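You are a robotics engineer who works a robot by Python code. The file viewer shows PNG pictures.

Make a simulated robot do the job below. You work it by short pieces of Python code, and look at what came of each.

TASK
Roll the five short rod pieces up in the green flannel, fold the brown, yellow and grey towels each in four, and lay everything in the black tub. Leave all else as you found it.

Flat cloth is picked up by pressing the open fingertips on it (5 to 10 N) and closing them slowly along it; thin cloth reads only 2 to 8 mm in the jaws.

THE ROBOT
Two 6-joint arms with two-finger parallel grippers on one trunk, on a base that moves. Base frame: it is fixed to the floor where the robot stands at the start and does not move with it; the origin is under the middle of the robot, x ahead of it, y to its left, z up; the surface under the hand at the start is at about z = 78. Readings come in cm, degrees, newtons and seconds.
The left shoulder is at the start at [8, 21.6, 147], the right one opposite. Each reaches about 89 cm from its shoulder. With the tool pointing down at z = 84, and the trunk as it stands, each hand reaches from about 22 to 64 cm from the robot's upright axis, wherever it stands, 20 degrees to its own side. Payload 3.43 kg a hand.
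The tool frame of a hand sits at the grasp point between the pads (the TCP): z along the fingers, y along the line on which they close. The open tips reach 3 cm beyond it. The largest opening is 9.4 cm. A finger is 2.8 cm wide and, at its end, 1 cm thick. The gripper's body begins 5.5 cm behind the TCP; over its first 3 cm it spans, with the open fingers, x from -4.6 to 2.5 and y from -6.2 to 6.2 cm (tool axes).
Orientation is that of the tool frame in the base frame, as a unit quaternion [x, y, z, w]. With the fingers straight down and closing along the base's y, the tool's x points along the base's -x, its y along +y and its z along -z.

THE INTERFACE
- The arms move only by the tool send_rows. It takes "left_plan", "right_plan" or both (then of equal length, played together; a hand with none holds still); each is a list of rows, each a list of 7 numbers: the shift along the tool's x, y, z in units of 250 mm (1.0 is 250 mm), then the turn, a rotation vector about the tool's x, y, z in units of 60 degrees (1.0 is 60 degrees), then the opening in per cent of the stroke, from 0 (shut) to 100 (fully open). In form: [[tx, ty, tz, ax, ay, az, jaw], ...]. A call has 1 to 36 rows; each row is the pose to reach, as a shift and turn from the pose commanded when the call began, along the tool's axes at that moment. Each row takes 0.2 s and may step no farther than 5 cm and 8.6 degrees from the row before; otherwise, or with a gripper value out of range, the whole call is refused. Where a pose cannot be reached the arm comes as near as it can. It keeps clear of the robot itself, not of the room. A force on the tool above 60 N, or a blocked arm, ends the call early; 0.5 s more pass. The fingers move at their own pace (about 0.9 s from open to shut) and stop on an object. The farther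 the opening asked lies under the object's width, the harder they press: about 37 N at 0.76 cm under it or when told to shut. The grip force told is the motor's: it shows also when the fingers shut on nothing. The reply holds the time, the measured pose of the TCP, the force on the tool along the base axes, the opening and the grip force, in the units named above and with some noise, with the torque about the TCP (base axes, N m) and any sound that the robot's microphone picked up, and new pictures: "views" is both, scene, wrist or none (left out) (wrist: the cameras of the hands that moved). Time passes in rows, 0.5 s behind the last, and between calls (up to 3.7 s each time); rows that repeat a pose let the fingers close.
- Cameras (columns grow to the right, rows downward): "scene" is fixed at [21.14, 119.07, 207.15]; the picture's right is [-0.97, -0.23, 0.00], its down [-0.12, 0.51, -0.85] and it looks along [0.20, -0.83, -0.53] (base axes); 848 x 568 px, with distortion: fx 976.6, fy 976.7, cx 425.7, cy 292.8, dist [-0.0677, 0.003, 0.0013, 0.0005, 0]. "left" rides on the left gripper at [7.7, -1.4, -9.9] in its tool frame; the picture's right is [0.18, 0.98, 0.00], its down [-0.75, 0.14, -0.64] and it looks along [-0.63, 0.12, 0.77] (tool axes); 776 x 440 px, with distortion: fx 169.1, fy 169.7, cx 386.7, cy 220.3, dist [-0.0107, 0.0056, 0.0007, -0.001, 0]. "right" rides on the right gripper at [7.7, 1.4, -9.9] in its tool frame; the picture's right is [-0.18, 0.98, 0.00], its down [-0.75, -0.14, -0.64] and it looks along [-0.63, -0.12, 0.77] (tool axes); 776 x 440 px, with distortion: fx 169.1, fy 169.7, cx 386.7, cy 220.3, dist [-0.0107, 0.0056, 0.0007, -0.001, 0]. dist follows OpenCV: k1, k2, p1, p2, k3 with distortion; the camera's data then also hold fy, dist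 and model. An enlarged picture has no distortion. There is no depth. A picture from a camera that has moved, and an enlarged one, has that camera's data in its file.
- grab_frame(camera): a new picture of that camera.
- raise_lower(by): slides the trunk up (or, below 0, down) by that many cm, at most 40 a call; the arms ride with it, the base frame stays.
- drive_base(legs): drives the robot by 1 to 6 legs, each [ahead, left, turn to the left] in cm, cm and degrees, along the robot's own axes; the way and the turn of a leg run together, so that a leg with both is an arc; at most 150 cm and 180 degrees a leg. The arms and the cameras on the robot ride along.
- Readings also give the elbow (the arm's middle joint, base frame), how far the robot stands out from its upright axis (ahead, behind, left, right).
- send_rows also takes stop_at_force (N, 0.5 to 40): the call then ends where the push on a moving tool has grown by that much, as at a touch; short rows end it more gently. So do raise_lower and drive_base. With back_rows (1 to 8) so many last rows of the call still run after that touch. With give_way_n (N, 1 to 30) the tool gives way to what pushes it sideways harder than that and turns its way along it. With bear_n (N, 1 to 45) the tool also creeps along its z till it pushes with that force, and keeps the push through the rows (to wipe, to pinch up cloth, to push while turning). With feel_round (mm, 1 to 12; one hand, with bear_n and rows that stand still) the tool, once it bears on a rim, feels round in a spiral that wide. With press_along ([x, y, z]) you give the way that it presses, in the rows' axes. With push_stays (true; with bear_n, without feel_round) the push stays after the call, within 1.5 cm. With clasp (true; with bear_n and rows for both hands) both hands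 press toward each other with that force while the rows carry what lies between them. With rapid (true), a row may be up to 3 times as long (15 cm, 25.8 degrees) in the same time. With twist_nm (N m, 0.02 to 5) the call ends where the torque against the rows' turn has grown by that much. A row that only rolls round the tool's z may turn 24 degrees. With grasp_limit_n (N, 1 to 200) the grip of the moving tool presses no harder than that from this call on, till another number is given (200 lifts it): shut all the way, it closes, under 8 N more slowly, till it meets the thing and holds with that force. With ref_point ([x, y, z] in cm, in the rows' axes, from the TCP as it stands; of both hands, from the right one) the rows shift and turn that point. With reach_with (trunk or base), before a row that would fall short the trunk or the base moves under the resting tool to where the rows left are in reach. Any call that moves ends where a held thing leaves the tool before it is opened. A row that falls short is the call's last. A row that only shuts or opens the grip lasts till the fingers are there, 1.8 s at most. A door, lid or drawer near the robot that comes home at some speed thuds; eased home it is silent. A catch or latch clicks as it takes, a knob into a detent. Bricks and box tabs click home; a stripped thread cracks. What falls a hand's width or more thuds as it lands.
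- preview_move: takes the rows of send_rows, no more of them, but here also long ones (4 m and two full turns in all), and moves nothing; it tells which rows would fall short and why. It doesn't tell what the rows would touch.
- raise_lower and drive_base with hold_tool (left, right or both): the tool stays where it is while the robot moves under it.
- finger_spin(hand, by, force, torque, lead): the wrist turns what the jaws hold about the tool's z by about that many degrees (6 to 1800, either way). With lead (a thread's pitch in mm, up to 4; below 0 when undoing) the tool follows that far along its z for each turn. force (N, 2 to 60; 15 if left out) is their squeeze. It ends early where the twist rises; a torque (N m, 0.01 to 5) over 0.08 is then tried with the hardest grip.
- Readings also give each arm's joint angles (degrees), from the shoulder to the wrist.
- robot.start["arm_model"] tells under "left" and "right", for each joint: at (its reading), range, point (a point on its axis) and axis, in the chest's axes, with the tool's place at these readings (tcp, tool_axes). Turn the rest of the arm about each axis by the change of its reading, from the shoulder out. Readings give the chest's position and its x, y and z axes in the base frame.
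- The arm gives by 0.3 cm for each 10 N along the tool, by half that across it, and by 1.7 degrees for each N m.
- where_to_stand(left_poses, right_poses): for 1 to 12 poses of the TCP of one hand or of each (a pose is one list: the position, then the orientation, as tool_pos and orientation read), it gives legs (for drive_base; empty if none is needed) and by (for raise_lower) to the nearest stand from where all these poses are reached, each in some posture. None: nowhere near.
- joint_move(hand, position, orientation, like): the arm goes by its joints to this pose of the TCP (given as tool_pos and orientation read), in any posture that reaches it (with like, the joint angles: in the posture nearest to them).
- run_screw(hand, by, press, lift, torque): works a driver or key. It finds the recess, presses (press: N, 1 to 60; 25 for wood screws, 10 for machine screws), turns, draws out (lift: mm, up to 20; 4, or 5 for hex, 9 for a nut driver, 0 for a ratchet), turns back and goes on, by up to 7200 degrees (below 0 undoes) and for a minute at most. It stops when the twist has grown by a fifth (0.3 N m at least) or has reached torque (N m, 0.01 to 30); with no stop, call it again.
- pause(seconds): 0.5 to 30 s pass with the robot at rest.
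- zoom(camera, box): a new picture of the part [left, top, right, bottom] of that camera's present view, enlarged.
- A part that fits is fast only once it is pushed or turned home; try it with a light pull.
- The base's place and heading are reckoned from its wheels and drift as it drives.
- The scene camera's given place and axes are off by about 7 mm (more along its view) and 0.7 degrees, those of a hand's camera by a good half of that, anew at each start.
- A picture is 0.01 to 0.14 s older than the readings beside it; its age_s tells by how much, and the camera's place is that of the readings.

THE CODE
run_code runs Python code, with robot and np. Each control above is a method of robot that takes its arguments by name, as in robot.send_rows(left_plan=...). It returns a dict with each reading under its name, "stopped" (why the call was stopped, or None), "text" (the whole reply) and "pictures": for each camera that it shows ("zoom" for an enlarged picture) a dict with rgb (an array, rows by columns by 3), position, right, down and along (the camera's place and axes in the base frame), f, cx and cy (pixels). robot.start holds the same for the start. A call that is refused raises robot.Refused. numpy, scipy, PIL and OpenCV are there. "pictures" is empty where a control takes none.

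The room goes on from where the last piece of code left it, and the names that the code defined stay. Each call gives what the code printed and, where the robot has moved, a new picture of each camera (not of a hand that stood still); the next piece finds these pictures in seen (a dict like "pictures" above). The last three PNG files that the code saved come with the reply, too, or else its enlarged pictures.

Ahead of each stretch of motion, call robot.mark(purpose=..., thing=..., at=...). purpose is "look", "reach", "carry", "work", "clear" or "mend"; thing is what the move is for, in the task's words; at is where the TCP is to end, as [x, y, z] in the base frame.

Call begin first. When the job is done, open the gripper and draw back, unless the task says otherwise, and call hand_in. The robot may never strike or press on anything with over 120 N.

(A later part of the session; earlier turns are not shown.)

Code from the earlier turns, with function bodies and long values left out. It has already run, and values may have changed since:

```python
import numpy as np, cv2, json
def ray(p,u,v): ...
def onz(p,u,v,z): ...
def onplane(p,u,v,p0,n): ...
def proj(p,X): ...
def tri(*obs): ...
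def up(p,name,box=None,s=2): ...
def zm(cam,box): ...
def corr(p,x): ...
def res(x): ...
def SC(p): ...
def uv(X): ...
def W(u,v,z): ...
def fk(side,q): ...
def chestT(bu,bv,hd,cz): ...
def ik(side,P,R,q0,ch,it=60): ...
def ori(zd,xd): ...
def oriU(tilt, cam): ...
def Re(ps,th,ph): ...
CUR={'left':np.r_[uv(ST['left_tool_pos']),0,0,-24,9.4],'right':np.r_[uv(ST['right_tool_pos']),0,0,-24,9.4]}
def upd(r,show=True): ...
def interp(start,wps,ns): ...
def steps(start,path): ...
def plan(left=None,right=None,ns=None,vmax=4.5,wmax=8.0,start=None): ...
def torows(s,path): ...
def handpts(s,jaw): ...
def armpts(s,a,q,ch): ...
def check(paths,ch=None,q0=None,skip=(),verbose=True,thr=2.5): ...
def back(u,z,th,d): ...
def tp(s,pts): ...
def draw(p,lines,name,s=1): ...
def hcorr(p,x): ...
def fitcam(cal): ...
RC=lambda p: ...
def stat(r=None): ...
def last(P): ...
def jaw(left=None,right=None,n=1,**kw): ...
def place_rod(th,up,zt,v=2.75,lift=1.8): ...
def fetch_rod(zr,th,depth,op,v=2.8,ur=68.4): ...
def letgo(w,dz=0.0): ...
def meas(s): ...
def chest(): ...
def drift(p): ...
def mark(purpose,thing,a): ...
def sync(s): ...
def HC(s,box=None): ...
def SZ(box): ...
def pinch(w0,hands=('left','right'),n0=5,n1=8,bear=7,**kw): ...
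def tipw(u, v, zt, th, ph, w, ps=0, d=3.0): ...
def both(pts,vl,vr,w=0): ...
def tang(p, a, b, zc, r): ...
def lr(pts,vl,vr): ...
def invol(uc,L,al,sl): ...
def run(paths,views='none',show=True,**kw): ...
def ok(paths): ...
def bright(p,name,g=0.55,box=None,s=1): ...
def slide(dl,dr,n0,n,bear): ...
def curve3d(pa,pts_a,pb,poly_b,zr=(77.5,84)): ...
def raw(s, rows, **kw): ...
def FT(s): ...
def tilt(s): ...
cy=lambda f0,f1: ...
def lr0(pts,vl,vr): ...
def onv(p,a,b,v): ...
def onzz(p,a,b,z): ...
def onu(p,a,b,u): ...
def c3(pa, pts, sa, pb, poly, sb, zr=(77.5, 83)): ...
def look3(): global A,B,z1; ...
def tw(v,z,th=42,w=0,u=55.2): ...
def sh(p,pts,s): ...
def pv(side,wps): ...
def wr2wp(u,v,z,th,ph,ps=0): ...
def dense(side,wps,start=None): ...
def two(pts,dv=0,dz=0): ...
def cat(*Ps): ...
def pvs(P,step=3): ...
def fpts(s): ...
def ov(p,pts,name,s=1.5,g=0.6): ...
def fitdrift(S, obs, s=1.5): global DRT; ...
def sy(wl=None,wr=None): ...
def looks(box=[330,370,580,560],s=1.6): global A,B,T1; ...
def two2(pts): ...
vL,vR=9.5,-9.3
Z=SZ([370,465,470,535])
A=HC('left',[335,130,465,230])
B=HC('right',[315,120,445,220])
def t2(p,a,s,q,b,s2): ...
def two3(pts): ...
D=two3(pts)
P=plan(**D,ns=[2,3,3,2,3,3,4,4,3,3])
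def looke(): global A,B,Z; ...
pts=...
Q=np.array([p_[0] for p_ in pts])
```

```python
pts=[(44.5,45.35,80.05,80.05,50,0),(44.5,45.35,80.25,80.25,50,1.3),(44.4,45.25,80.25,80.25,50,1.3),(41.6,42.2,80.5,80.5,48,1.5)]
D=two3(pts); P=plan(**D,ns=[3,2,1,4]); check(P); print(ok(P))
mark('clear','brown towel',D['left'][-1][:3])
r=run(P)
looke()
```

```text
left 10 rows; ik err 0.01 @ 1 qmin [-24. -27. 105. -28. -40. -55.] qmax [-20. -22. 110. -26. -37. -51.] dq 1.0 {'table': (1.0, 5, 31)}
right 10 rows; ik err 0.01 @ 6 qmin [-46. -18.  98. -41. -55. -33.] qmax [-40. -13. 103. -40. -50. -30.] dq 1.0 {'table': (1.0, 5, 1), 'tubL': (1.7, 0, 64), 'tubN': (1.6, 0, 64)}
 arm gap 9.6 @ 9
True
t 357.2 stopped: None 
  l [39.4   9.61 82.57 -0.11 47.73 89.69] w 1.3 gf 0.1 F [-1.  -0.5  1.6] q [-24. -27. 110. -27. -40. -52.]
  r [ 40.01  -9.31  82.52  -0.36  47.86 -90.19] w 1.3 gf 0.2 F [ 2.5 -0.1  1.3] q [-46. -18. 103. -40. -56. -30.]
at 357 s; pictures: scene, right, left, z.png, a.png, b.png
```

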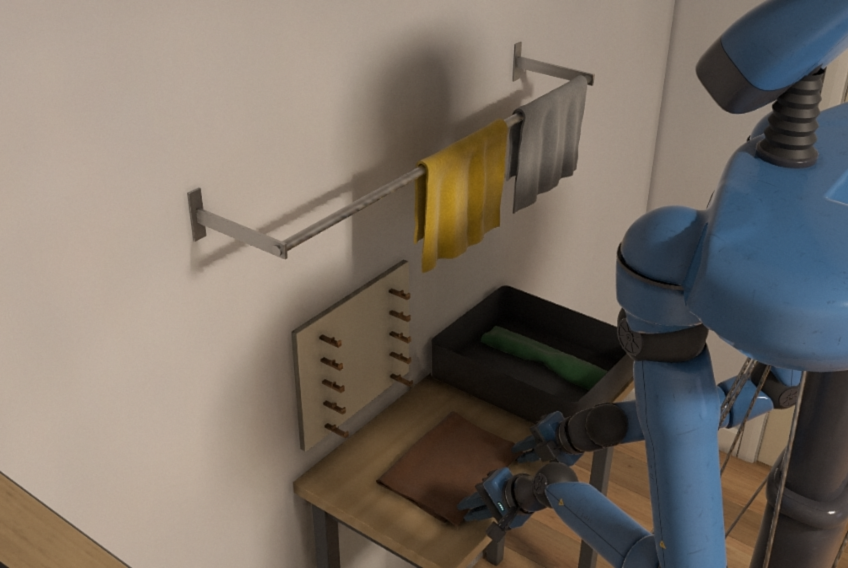

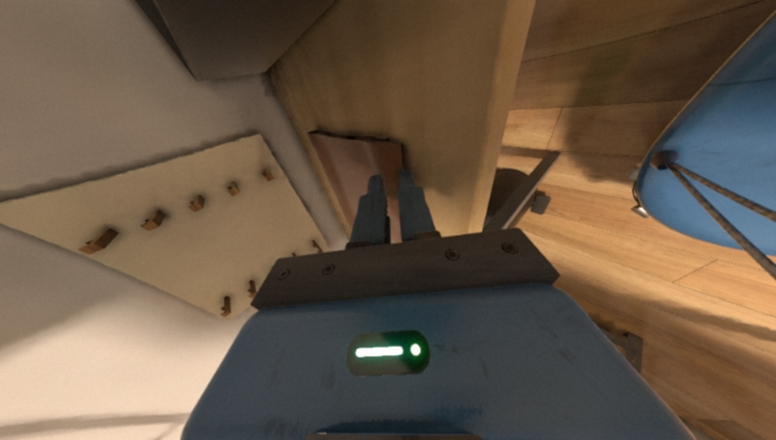

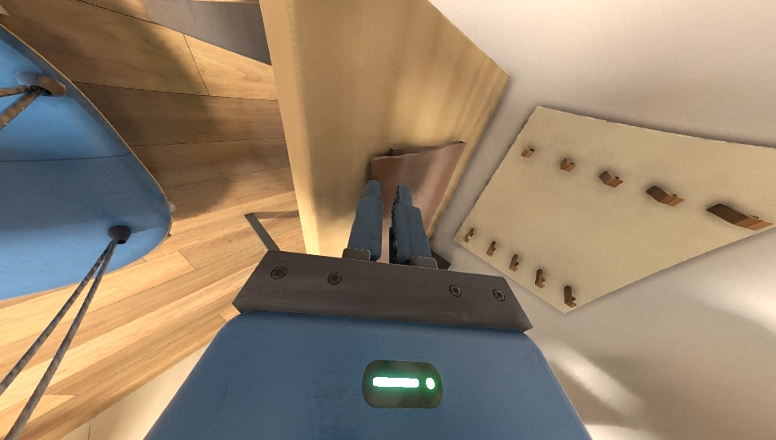

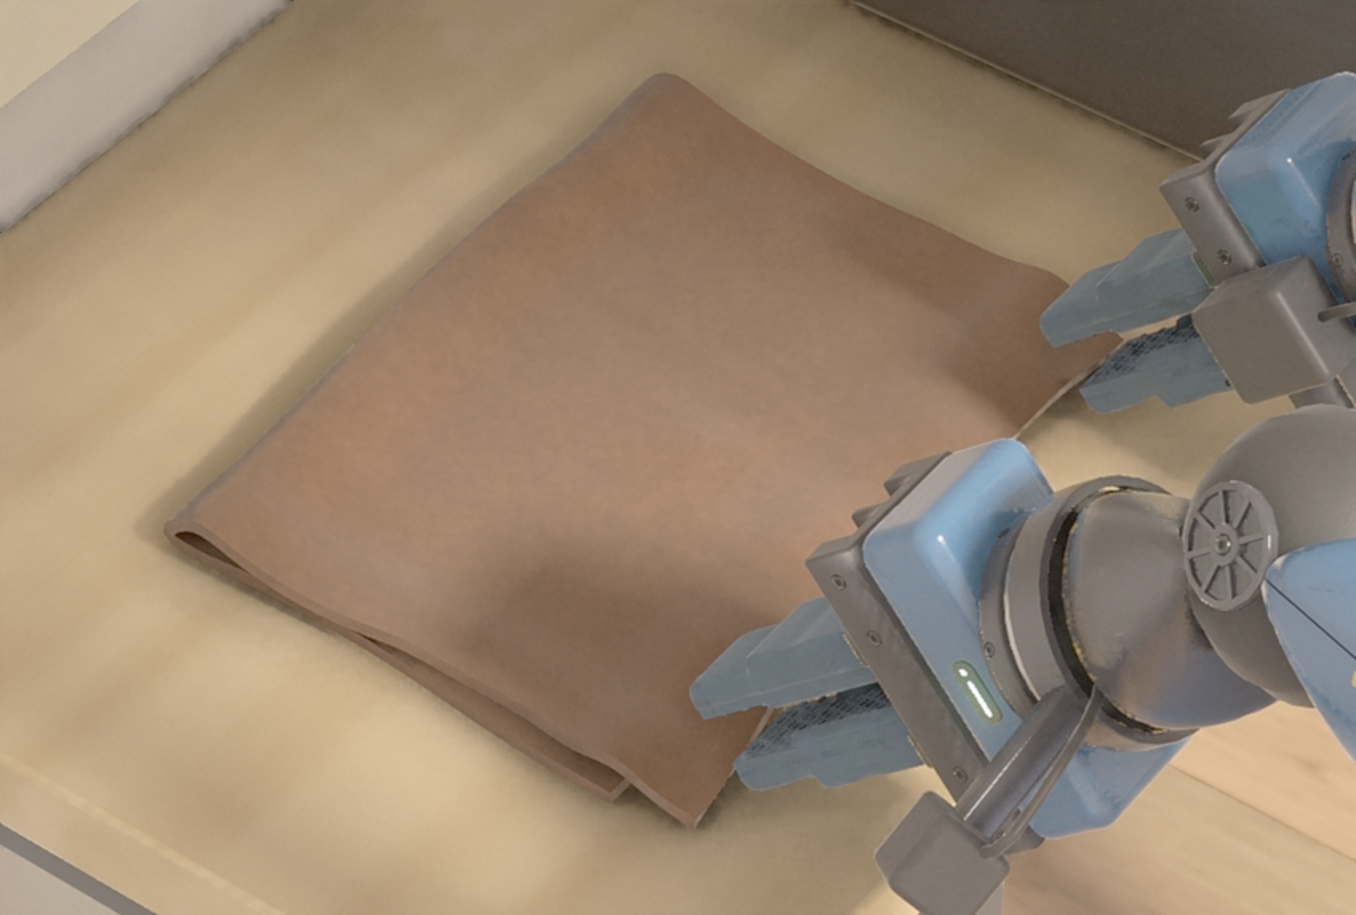

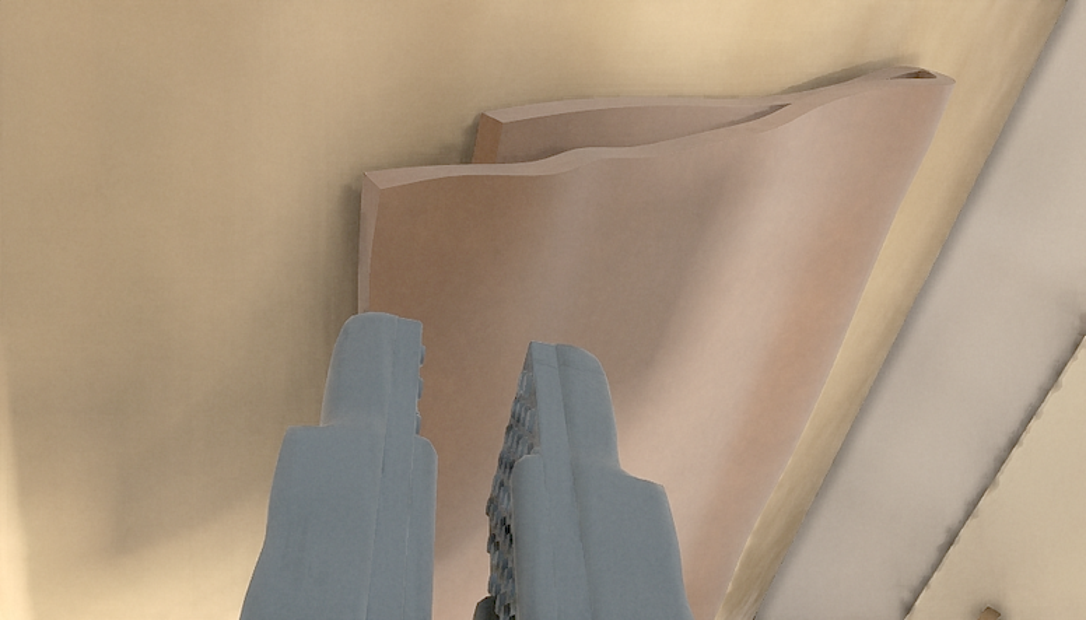

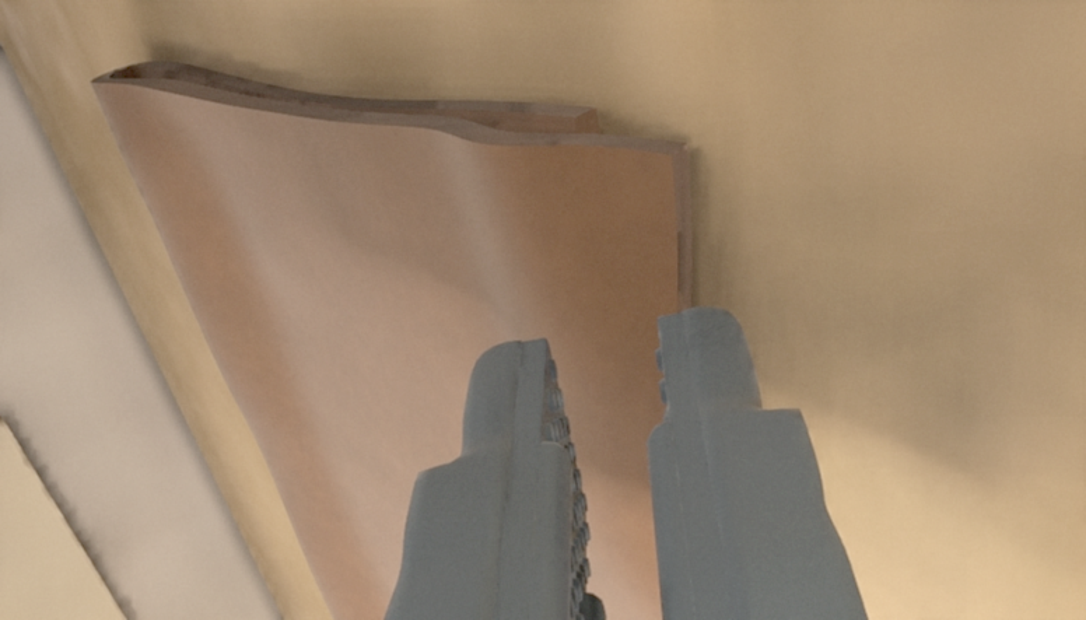

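```python
print('top L',np.round(t2(Z,(693,822),1.6,A,(373,180),1.4)[0],2),'bot L',np.round(t2(Z,(612,795),1.6,A,(492,117),1.4)[0],2))
print('top R',np.round(onzz(B,682/1.4,148/1.4,78.3),2),'bot R',np.round(onzz(B,590/1.4,114/1.4,78.3),2))
print('left edge',[np.round(onzz(Z,a/1.6,b/1.6,78.3),1)[:2].tolist() for a,b in [(180,552),(280,600),(400,665),(500,730),(610,795)]])
print('left top',[np.round(onzz(Z,a/1.6,b/1.6,78.8),1)[:2].tolist() for a,b in [(290,594),(400,640),(500,695),(600,755)]])
print('right top',[np.round(onzz(Z,a/1.6,b/1.6,78.9),1)[:2].tolist() for a,b in [(760,132),(860,190),(960,243),(1040,270)]])
print('right B',[np.round(onzz(B,a/1.4,b/1.4,78.3),1)[:2].tolist() for a,b in [(160,66),(300,95),(440,103),(540,105)]])
```

```text
top L [41.37 12.18 78.59] bot L [43.78 12.69 78.51]
top R [ 42.87 -11.96  78.3 ] bot R [ 44.64 -12.28  78.3 ]
left edge [[59.6, 12.3], [56.1, 12.1], [51.7, 12.0], [47.9, 12.3], [44.0, 12.5]]
left top [[55.7, 12.1], [52.0, 11.7], [48.4, 11.7], [44.8, 11.8]]
right top [[56.8, -13.1], [52.7, -12.7], [48.9, -12.5], [46.2, -13.0]]
right B [[59.8, -12.4], [53.3, -12.1], [48.4, -12.2], [45.7, -12.3]]
at 357 s; pictures: none, as the robot has not moved
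```

```python
sy(1.3,1.3)
Lw=[tipw(41.6,11,83.5,44,90,2.0),tipw(46,17.5,87,25,90,4.5)]
Rw=[tipw(42.8,-8.5,83.5,42,-80,3.0),tipw(51.2,0.1,81.0,0,0,9.4)]
P=plan(left=Lw,right=Rw); check(P); print(len(P['left']),ok(P))
mark('reach','brown towel',[51.2,0.1,81.8])
r=run(P)
P=plan(right=[tipw(51.2,0.1,78.5,0,0,9.4)],ns=[5])
r=run(P,stop_at_force=5)
Z=SZ([365,400,545,540]); bright(Z,'/tmp/z.png',g=0.55,s=1.3)
B=HC('right'); bright(B,'/tmp/b.png',s=1.6,g=0.55)
```

```text
left 19 rows; ik err 0.01 @ 15 qmin [-23. -28. 112. -25. -83. -92.] qmax [  2. -11. 122.   1. -42. -55.] dq 6.0 {'table': (2.0, 0, 37)}
right 19 rows; ik err 0.0 @ 18 qmin [-45. -17.  67. -38. -92. -32.] qmax [-32.  25. 110.   0. -57.  32.] dq 6.0 {'table': (1.9, 0, 7)}
 arm gap 7.6 @ 10
19 True
t 361.5 stopped: None 
  l [44.74 17.43 89.76  0.1  25.37 90.48] w 4.6 gf 0.2 F [-0.7 -1.8  2. ] q [  2. -11. 120.   1. -83. -92.]
  r [51.2   0.13 83.99 -0.02 -0.16 -0.18] w 9.2 gf 0.0 F [ 0.1  0.3 -0.4] q [-32.  25.  67.   0. -92.  31.]
t 363.5 stopped: stopped in row 5 (right hand): the force on the tool changed by as much as was asked; the commanded pose now lies on the row's line, as far along as the tool got 
  l [44.71 17.42 89.77  0.12 25.37 90.49] w 4.6 gf 0.1 F [-0.7 -1.9  1.7] q [  2. -11. 120.   1. -83. -92.]
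  r [51.17  0.11 81.81  0.   -0.    0.  ] w 9.2 gf 0.1 F [ 0.4 -1.4  2.7] q [-32.  26.  62.  -0. -88.  32.]
at 364 s; pictures: scene, right, left, z.png, b.png
```

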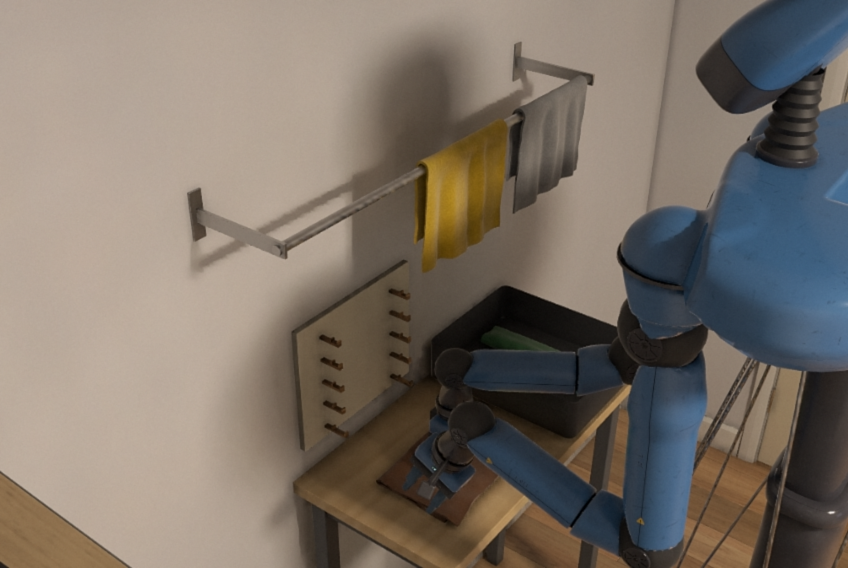

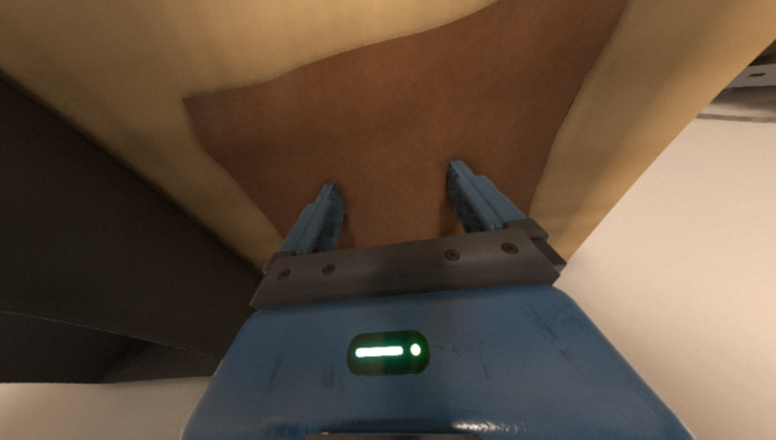

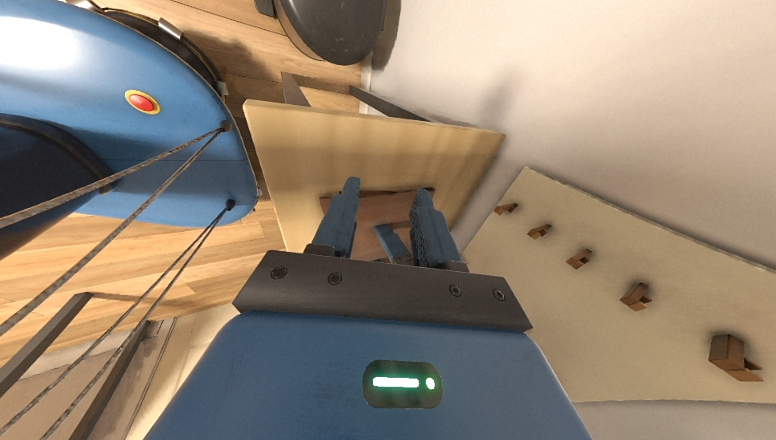

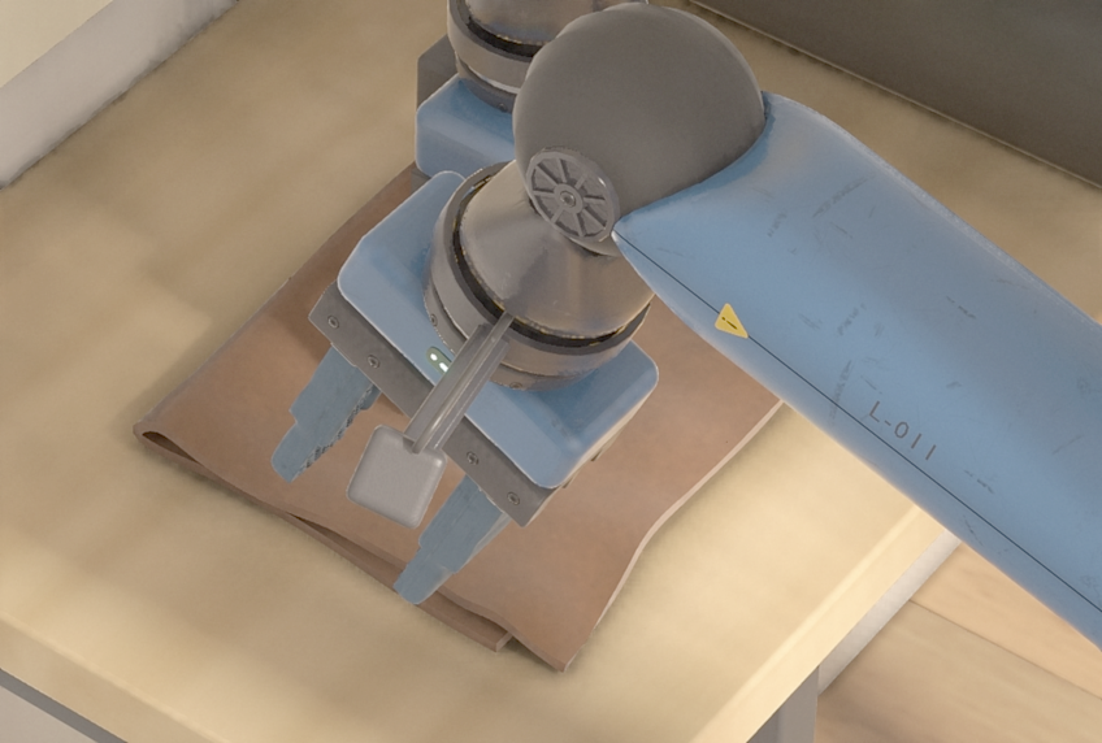

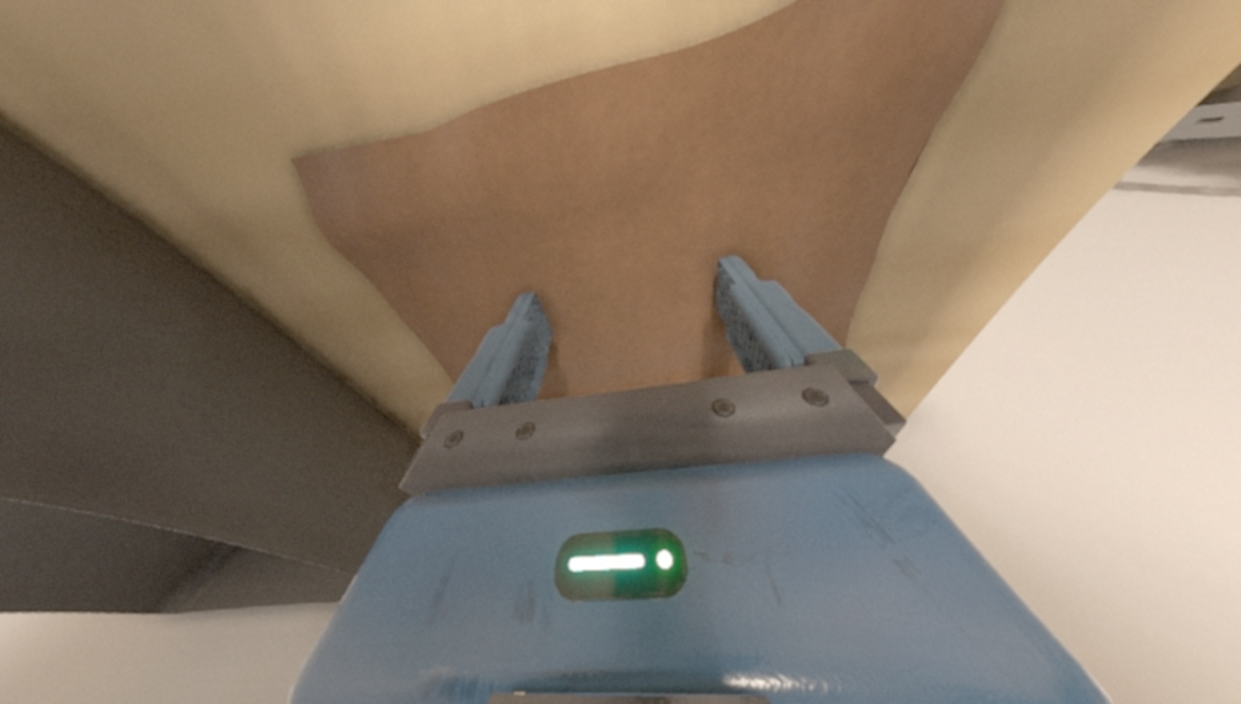

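```python
sy(None,9.4)
z0=CUR['right'][2]
mark('work','brown towel',[53,-2,81.8])
P=plan(right=[[51.2,0.1,z0,0,0,0,9.4],[51.7,-0.5,z0,0,0,-26,9.4]],ns=[2,5])
r=run(P,bear_n=6)
B=HC('right'); bright(B,'/tmp/b.png',s=1.4,g=0.55)
Z=SZ([365,400,545,540]); bright(Z,'/tmp/z.png',g=0.55,s=1.3)
```

```text
t 365.4 stopped: None 
  l [44.68 17.44 89.79  0.12 25.37 90.5 ] w 4.6 gf 0.1 F [-0.6 -1.9  1.7] q [  2. -11. 120.   1. -83. -92.]
  r [ 51.74  -0.45  81.69   0.     0.1  -25.53] w 9.2 gf 0.2 F [ 0.5 -0.1  5.8] q [-31.  26.  62.   0. -88.   5.]
at 365 s; pictures: scene, right, b.png, z.png
```

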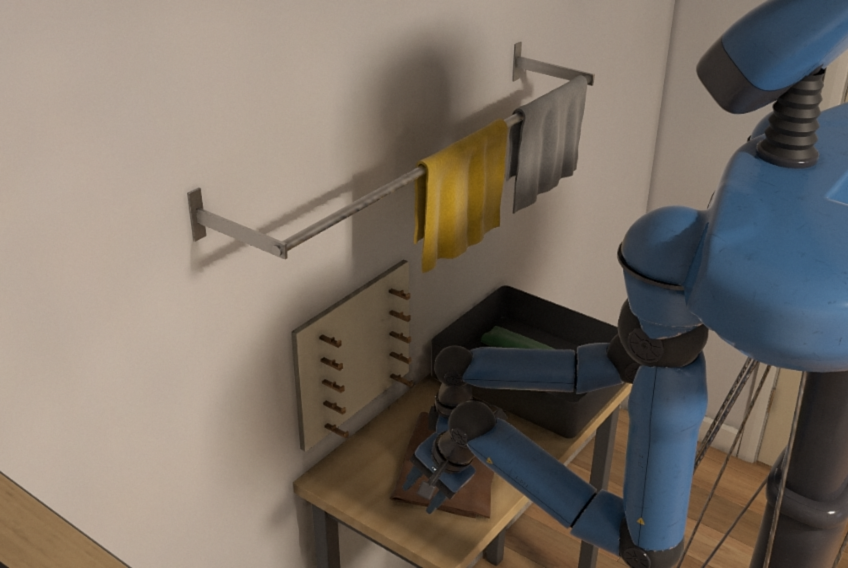

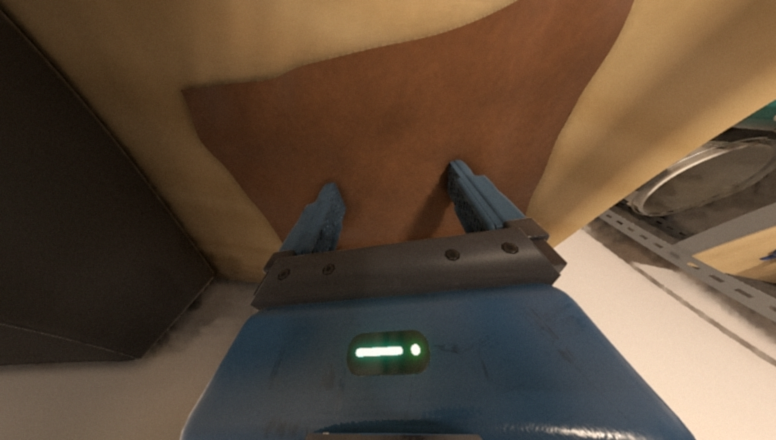

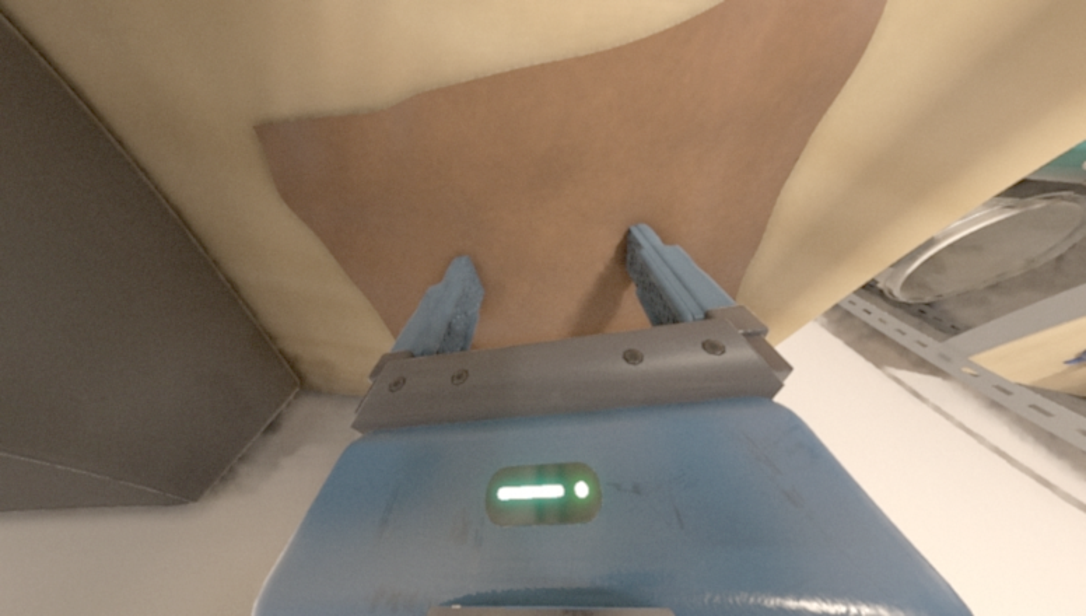

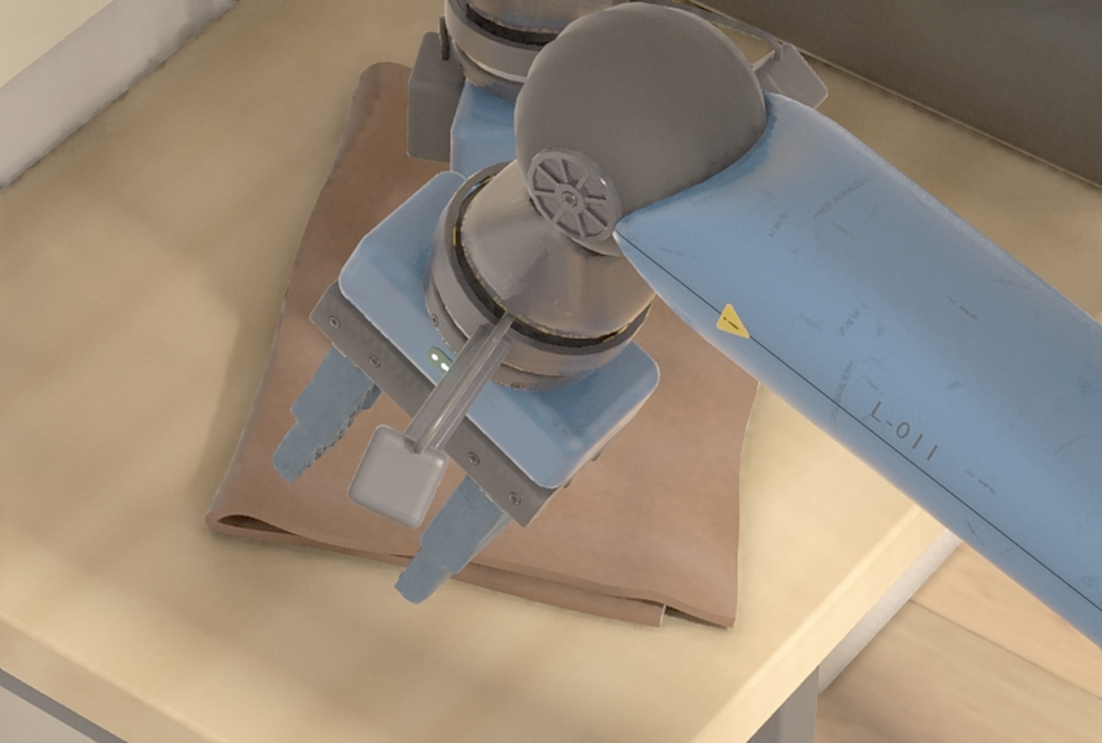

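```python
sy(None,9.4)
z0=CUR['right'][2]
P=plan(right=[[53,-2,z0,0,0,-91.8,9.4]],ns=[11])
r=run(P,bear_n=6)
sy(4.5,9.4)
Lw=[tipw(48,15,85.5,17,90,5.0),tipw(53.05,4.8,81.2,0,90,5.2)]
Rw=[tipw(53,-2.6,81.0,0,-91.5,9.0),tipw(53.05,-7.6,81.2,0,-90,5.2)]
P=plan(left=Lw,right=Rw,ns=[3,5]); check(P); print(ok(P))
mark('reach','brown towel',[53.05,4.8,81.8])
r=run(P)
A=HC('left'); bright(A,'/tmp/a.png',s=1.6,g=0.55)
B=HC('right'); bright(B,'/tmp/b.png',s=1.6,g=0.55)
Z=SZ([365,400,545,540]); bright(Z,'/tmp/z.png',g=0.55,s=1.6)
```

```text
t 368.6 stopped: None 
  l [44.68 17.42 89.8   0.12 25.37 90.5 ] w 4.6 gf 0.1 F [-0.7 -1.9  1.8] q [  2. -11. 120.   1. -83. -92.]
  r [ 53.05  -1.99  81.69  -0.    -0.04 -91.81] w 9.2 gf 0.0 F [ 0.2 -0.9  4.7] q [-28.  27.  60.   0. -87. -63.]
left 8 rows; ik err 0.0 @ 5 qmin [-15. -10.  79.  -1. -97. -91.] qmax [  1.  18. 118.   0. -85. -75.] dq 9.0 {}
right 8 rows; ik err 0.01 @ 2 qmin [-28.  22.  62.   0. -95. -67.] qmax [-23.  27.  73.   0. -88. -63.] dq 3.0 {'table': (1.3, 0, 37)}
 arm gap 3.2 @ 7
True
t 370.6 stopped: None 
  l [53.14  4.77 84.21 -0.02 -0.13 89.67] w 5.3 gf 0.0 F [ 0.4 -0.4  1. ] q [-15.  18.  79.  -0. -97. -75.]
  r [ 52.99  -7.71  83.85  -0.     0.1  -90.15] w 5.2 gf 0.0 F [ 0.6 -0.3 -0.5] q [-23.  22.  73.   0. -94. -68.]
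at 371 s; pictures: scene, right, left, a.png, b.png, z.png
```

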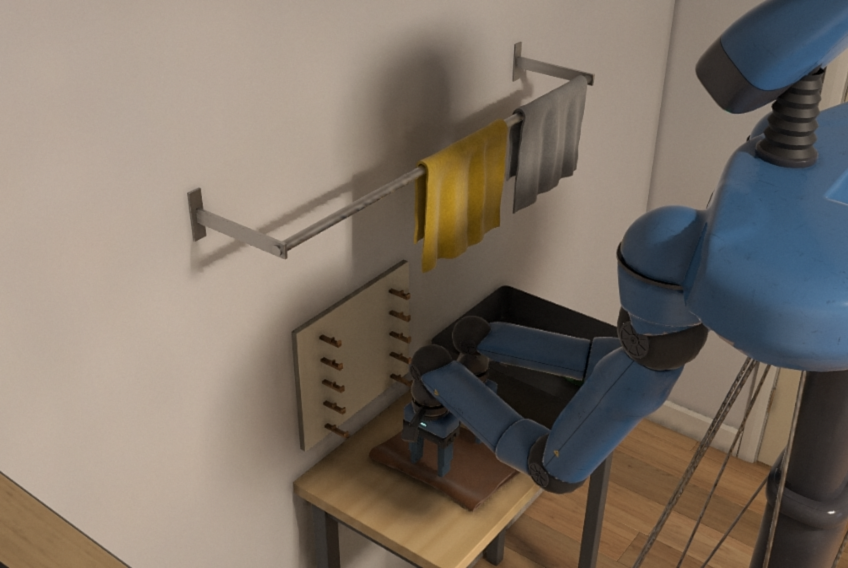

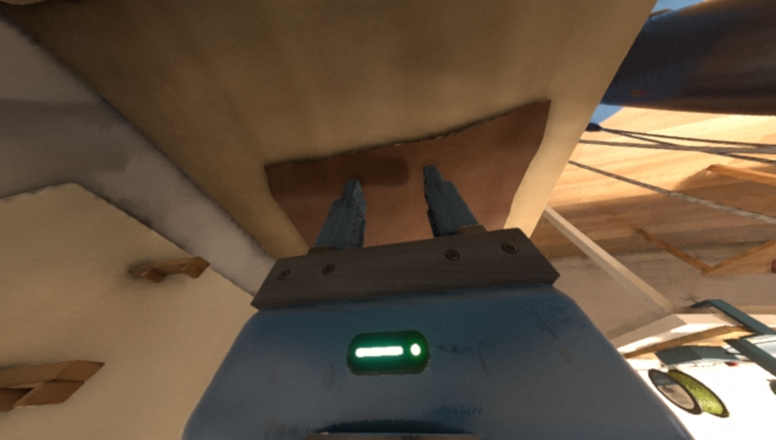

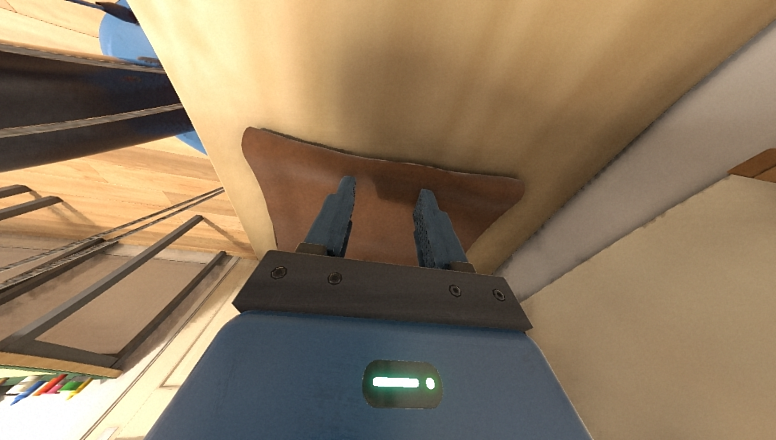

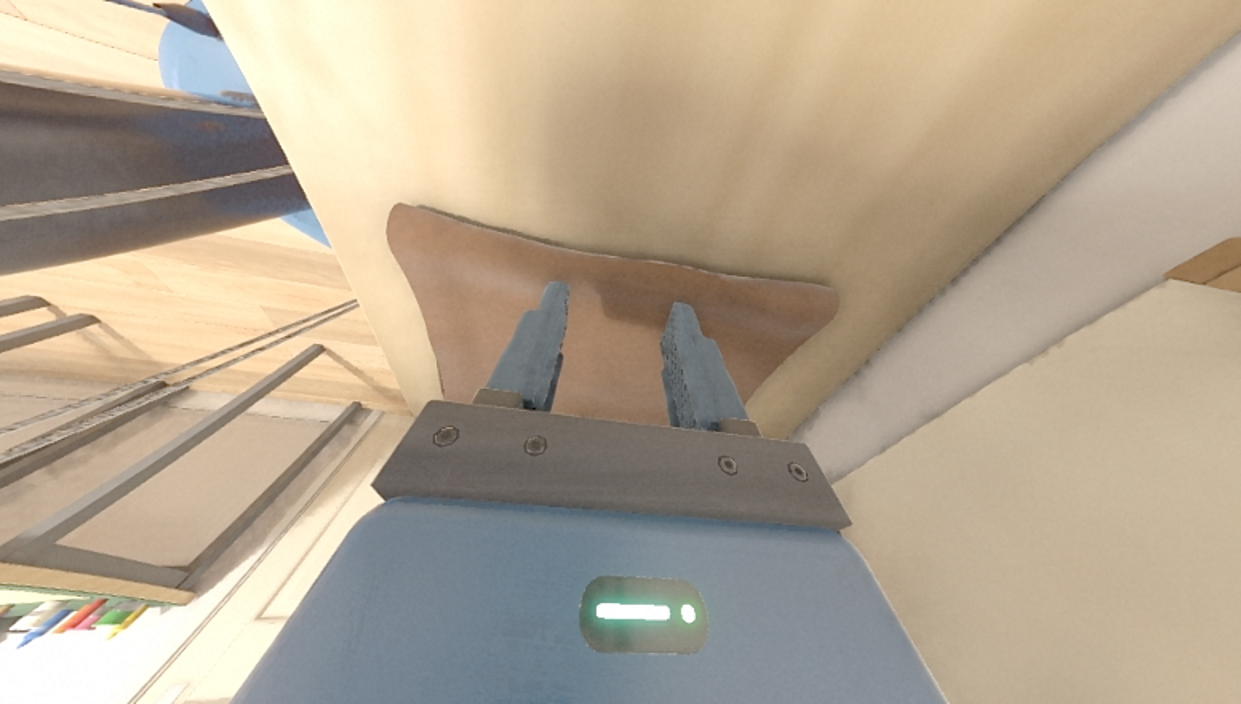

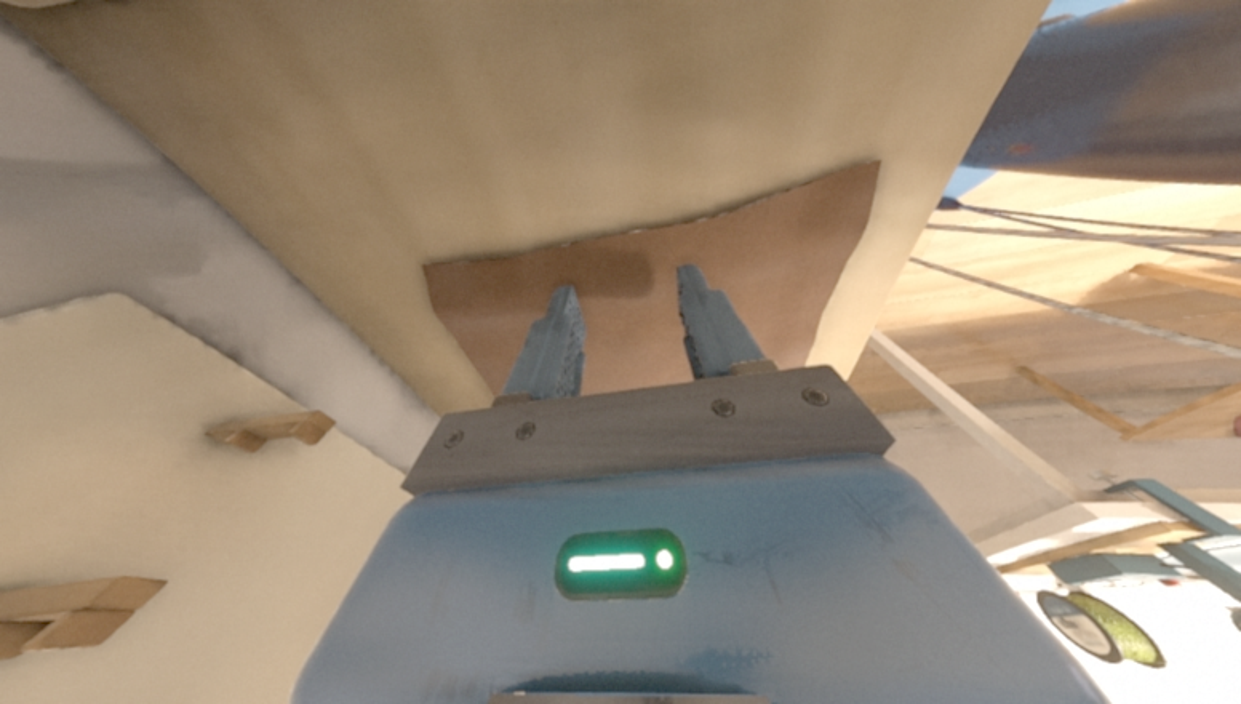

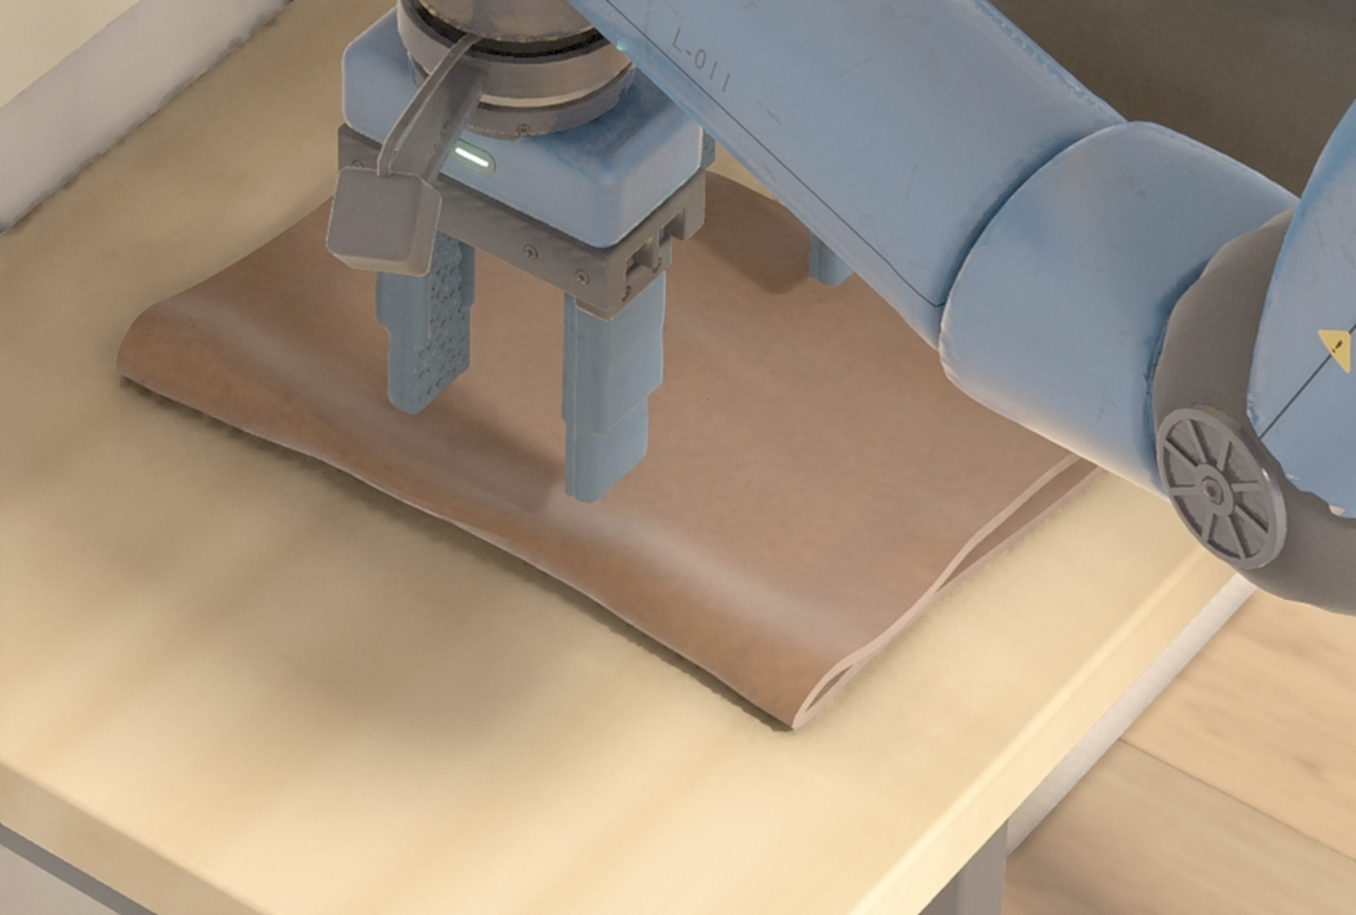

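```python
print('fold near',np.round(t2(Z,(793,722),1.6,A,(399,204),1.6)[0],2),'fold far',np.round(t2(Z,(118,362),1.6,A,(838,293),1.6)[0],2))
print('A',[np.round(onzz(A,a/1.6,b/1.6,78.9),1)[:2].tolist() for a,b in [(399,204),(560,246),(690,266),(836,290)]])
print('A near edge',[np.round(onzz(A,a/1.6,b/1.6,78.8),1)[:2].tolist() for a,b in [(410,285),(430,345),(442,395)]])
print('A far edge',[np.round(onzz(A,a/1.6,b/1.6,78.8),1)[:2].tolist() for a,b in [(815,337),(775,370),(748,400)]])
print('B hem',[np.round(onzz(B,a/1.6,b/1.6,78.4),1)[:2].tolist() for a,b in [(424,266),(520,255),(640,231),(740,208),(879,162)]])
print('B near edge',[np.round(onzz(B,a/1.6,b/1.6,78.7),1)[:2].tolist() for a,b in [(866,230),(835,285),(810,355)]])
print('B far edge',[np.round(onzz(B,a/1.6,b/1.6,78.7),1)[:2].tolist() for a,b in [(434,310),(465,350),(495,392)]])
print('Z near bottom',[np.round(onzz(Z,a/1.6,b/1.6,78.3),1)[:2].tolist() for a,b in [(830,692),(940,597),(1090,475)]])
```

```text
fold near [41.28  7.49 78.8 ] fold far [66.    7.55 79.01]
A [[41.4, 7.5], [49.4, 7.0], [56.8, 7.3], [66.0, 7.6]]
A near edge [[40.5, 2.9], [40.6, -1.9], [40.2, -7.4]]
A far edge [[67.2, 4.1], [66.2, 0.7], [65.8, -2.9]]
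B hem [[64.7, -10.6], [58.9, -10.1], [52.1, -10.2], [46.9, -10.4], [40.6, -11.2]]
B near edge [[40.3, -8.2], [40.9, -5.1], [40.9, 0.6]]
B far edge [[65.7, -7.9], [65.5, -4.5], [65.5, 0.0]]
Z near bottom [[41.4, 5.4], [41.1, 0.3], [40.4, -6.7]]
at 371 s; pictures: none, as the robot has not moved
```

```python
sy(5.2,5.2)
P=plan(left=[tipw(53.5,4.7,78.85,0,90,5.2)],right=[tipw(52.95,-7.65,78.85,0,-90,5.2)],ns=[3]); check(P)
mark('work','brown towel',[53.5,4.7,81.8])
r=run(P)
r=pinch(5.2,('left','right'),4,10,8)
stat()
def lookp():
    global Z,A,B
    A=HC('left',[230,90,550,280]); bright(A,'/tmp/a.png',s=1.6,g=0.55)
    B=HC('right',[240,70,580,270]); bright(B,'/tmp/b.png',s=1.6,g=0.55)
    Z=SZ([365,400,545,540]); bright(Z,'/tmp/z.png',g=0.55,s=1.6)
lookp()
```

```text
left 3 rows; ik err 0.01 @ 2 qmin [-15.  18.  73.  -0. -96. -75.] qmax [-15.  19.  77.   0. -92. -75.] dq 3.0 {'table': (0.8, 2, 0)}
right 3 rows; ik err 0.01 @ 0 qmin [-23.  22.  69.  -0. -93. -67.] qmax [-23.  22.  72.   0. -90. -67.] dq 2.0 {'table': (0.8, 2, 0)}
 arm gap 3.2 @ 2
t 371.7 stopped: None 
  l [53.48  4.76 81.92 -0.02  0.13 90.24] w 5.02 gf 0.8 F [ 0.3 -0.1  3.2] q [-14.  18.  74.   0. -92. -76.]
  r [ 52.94  -7.63  81.96   0.     0.16 -90.14] w 5.2 gf 0.0 F [0.9 0.4 1.8] q [-23.  22.  69.  -0. -91. -68.]
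t 378.7 stopped: None 
  l [53.46  4.65 81.91 -0.11  0.32 90.  ] w 0.81 gf 25.0 F [-0.8 -0.5  8.8] q [-15.  18.  74.   0. -92. -75.]
  r [ 52.9   -7.57  81.9    0.03  -0.09 -90.28] w 0.99 gf 37.4 F [ 0.6 -0.9  9.5] q [-23.  22.  68.  -0. -90. -67.]
  l [53.46  4.65 81.91 -0.11  0.32 90.  ] w 0.81 gf 25.0 F [-0.8 -0.5  8.8] q [-15.  18.  74.   0. -92. -75.]
  r [ 52.9   -7.57  81.9    0.03  -0.09 -90.28] w 0.99 gf 37.4 F [ 0.6 -0.9  9.5] q [-23.  22.  68.  -0. -90. -67.]
at 379 s; pictures: scene, right, left, a.png, b.png, z.png
```

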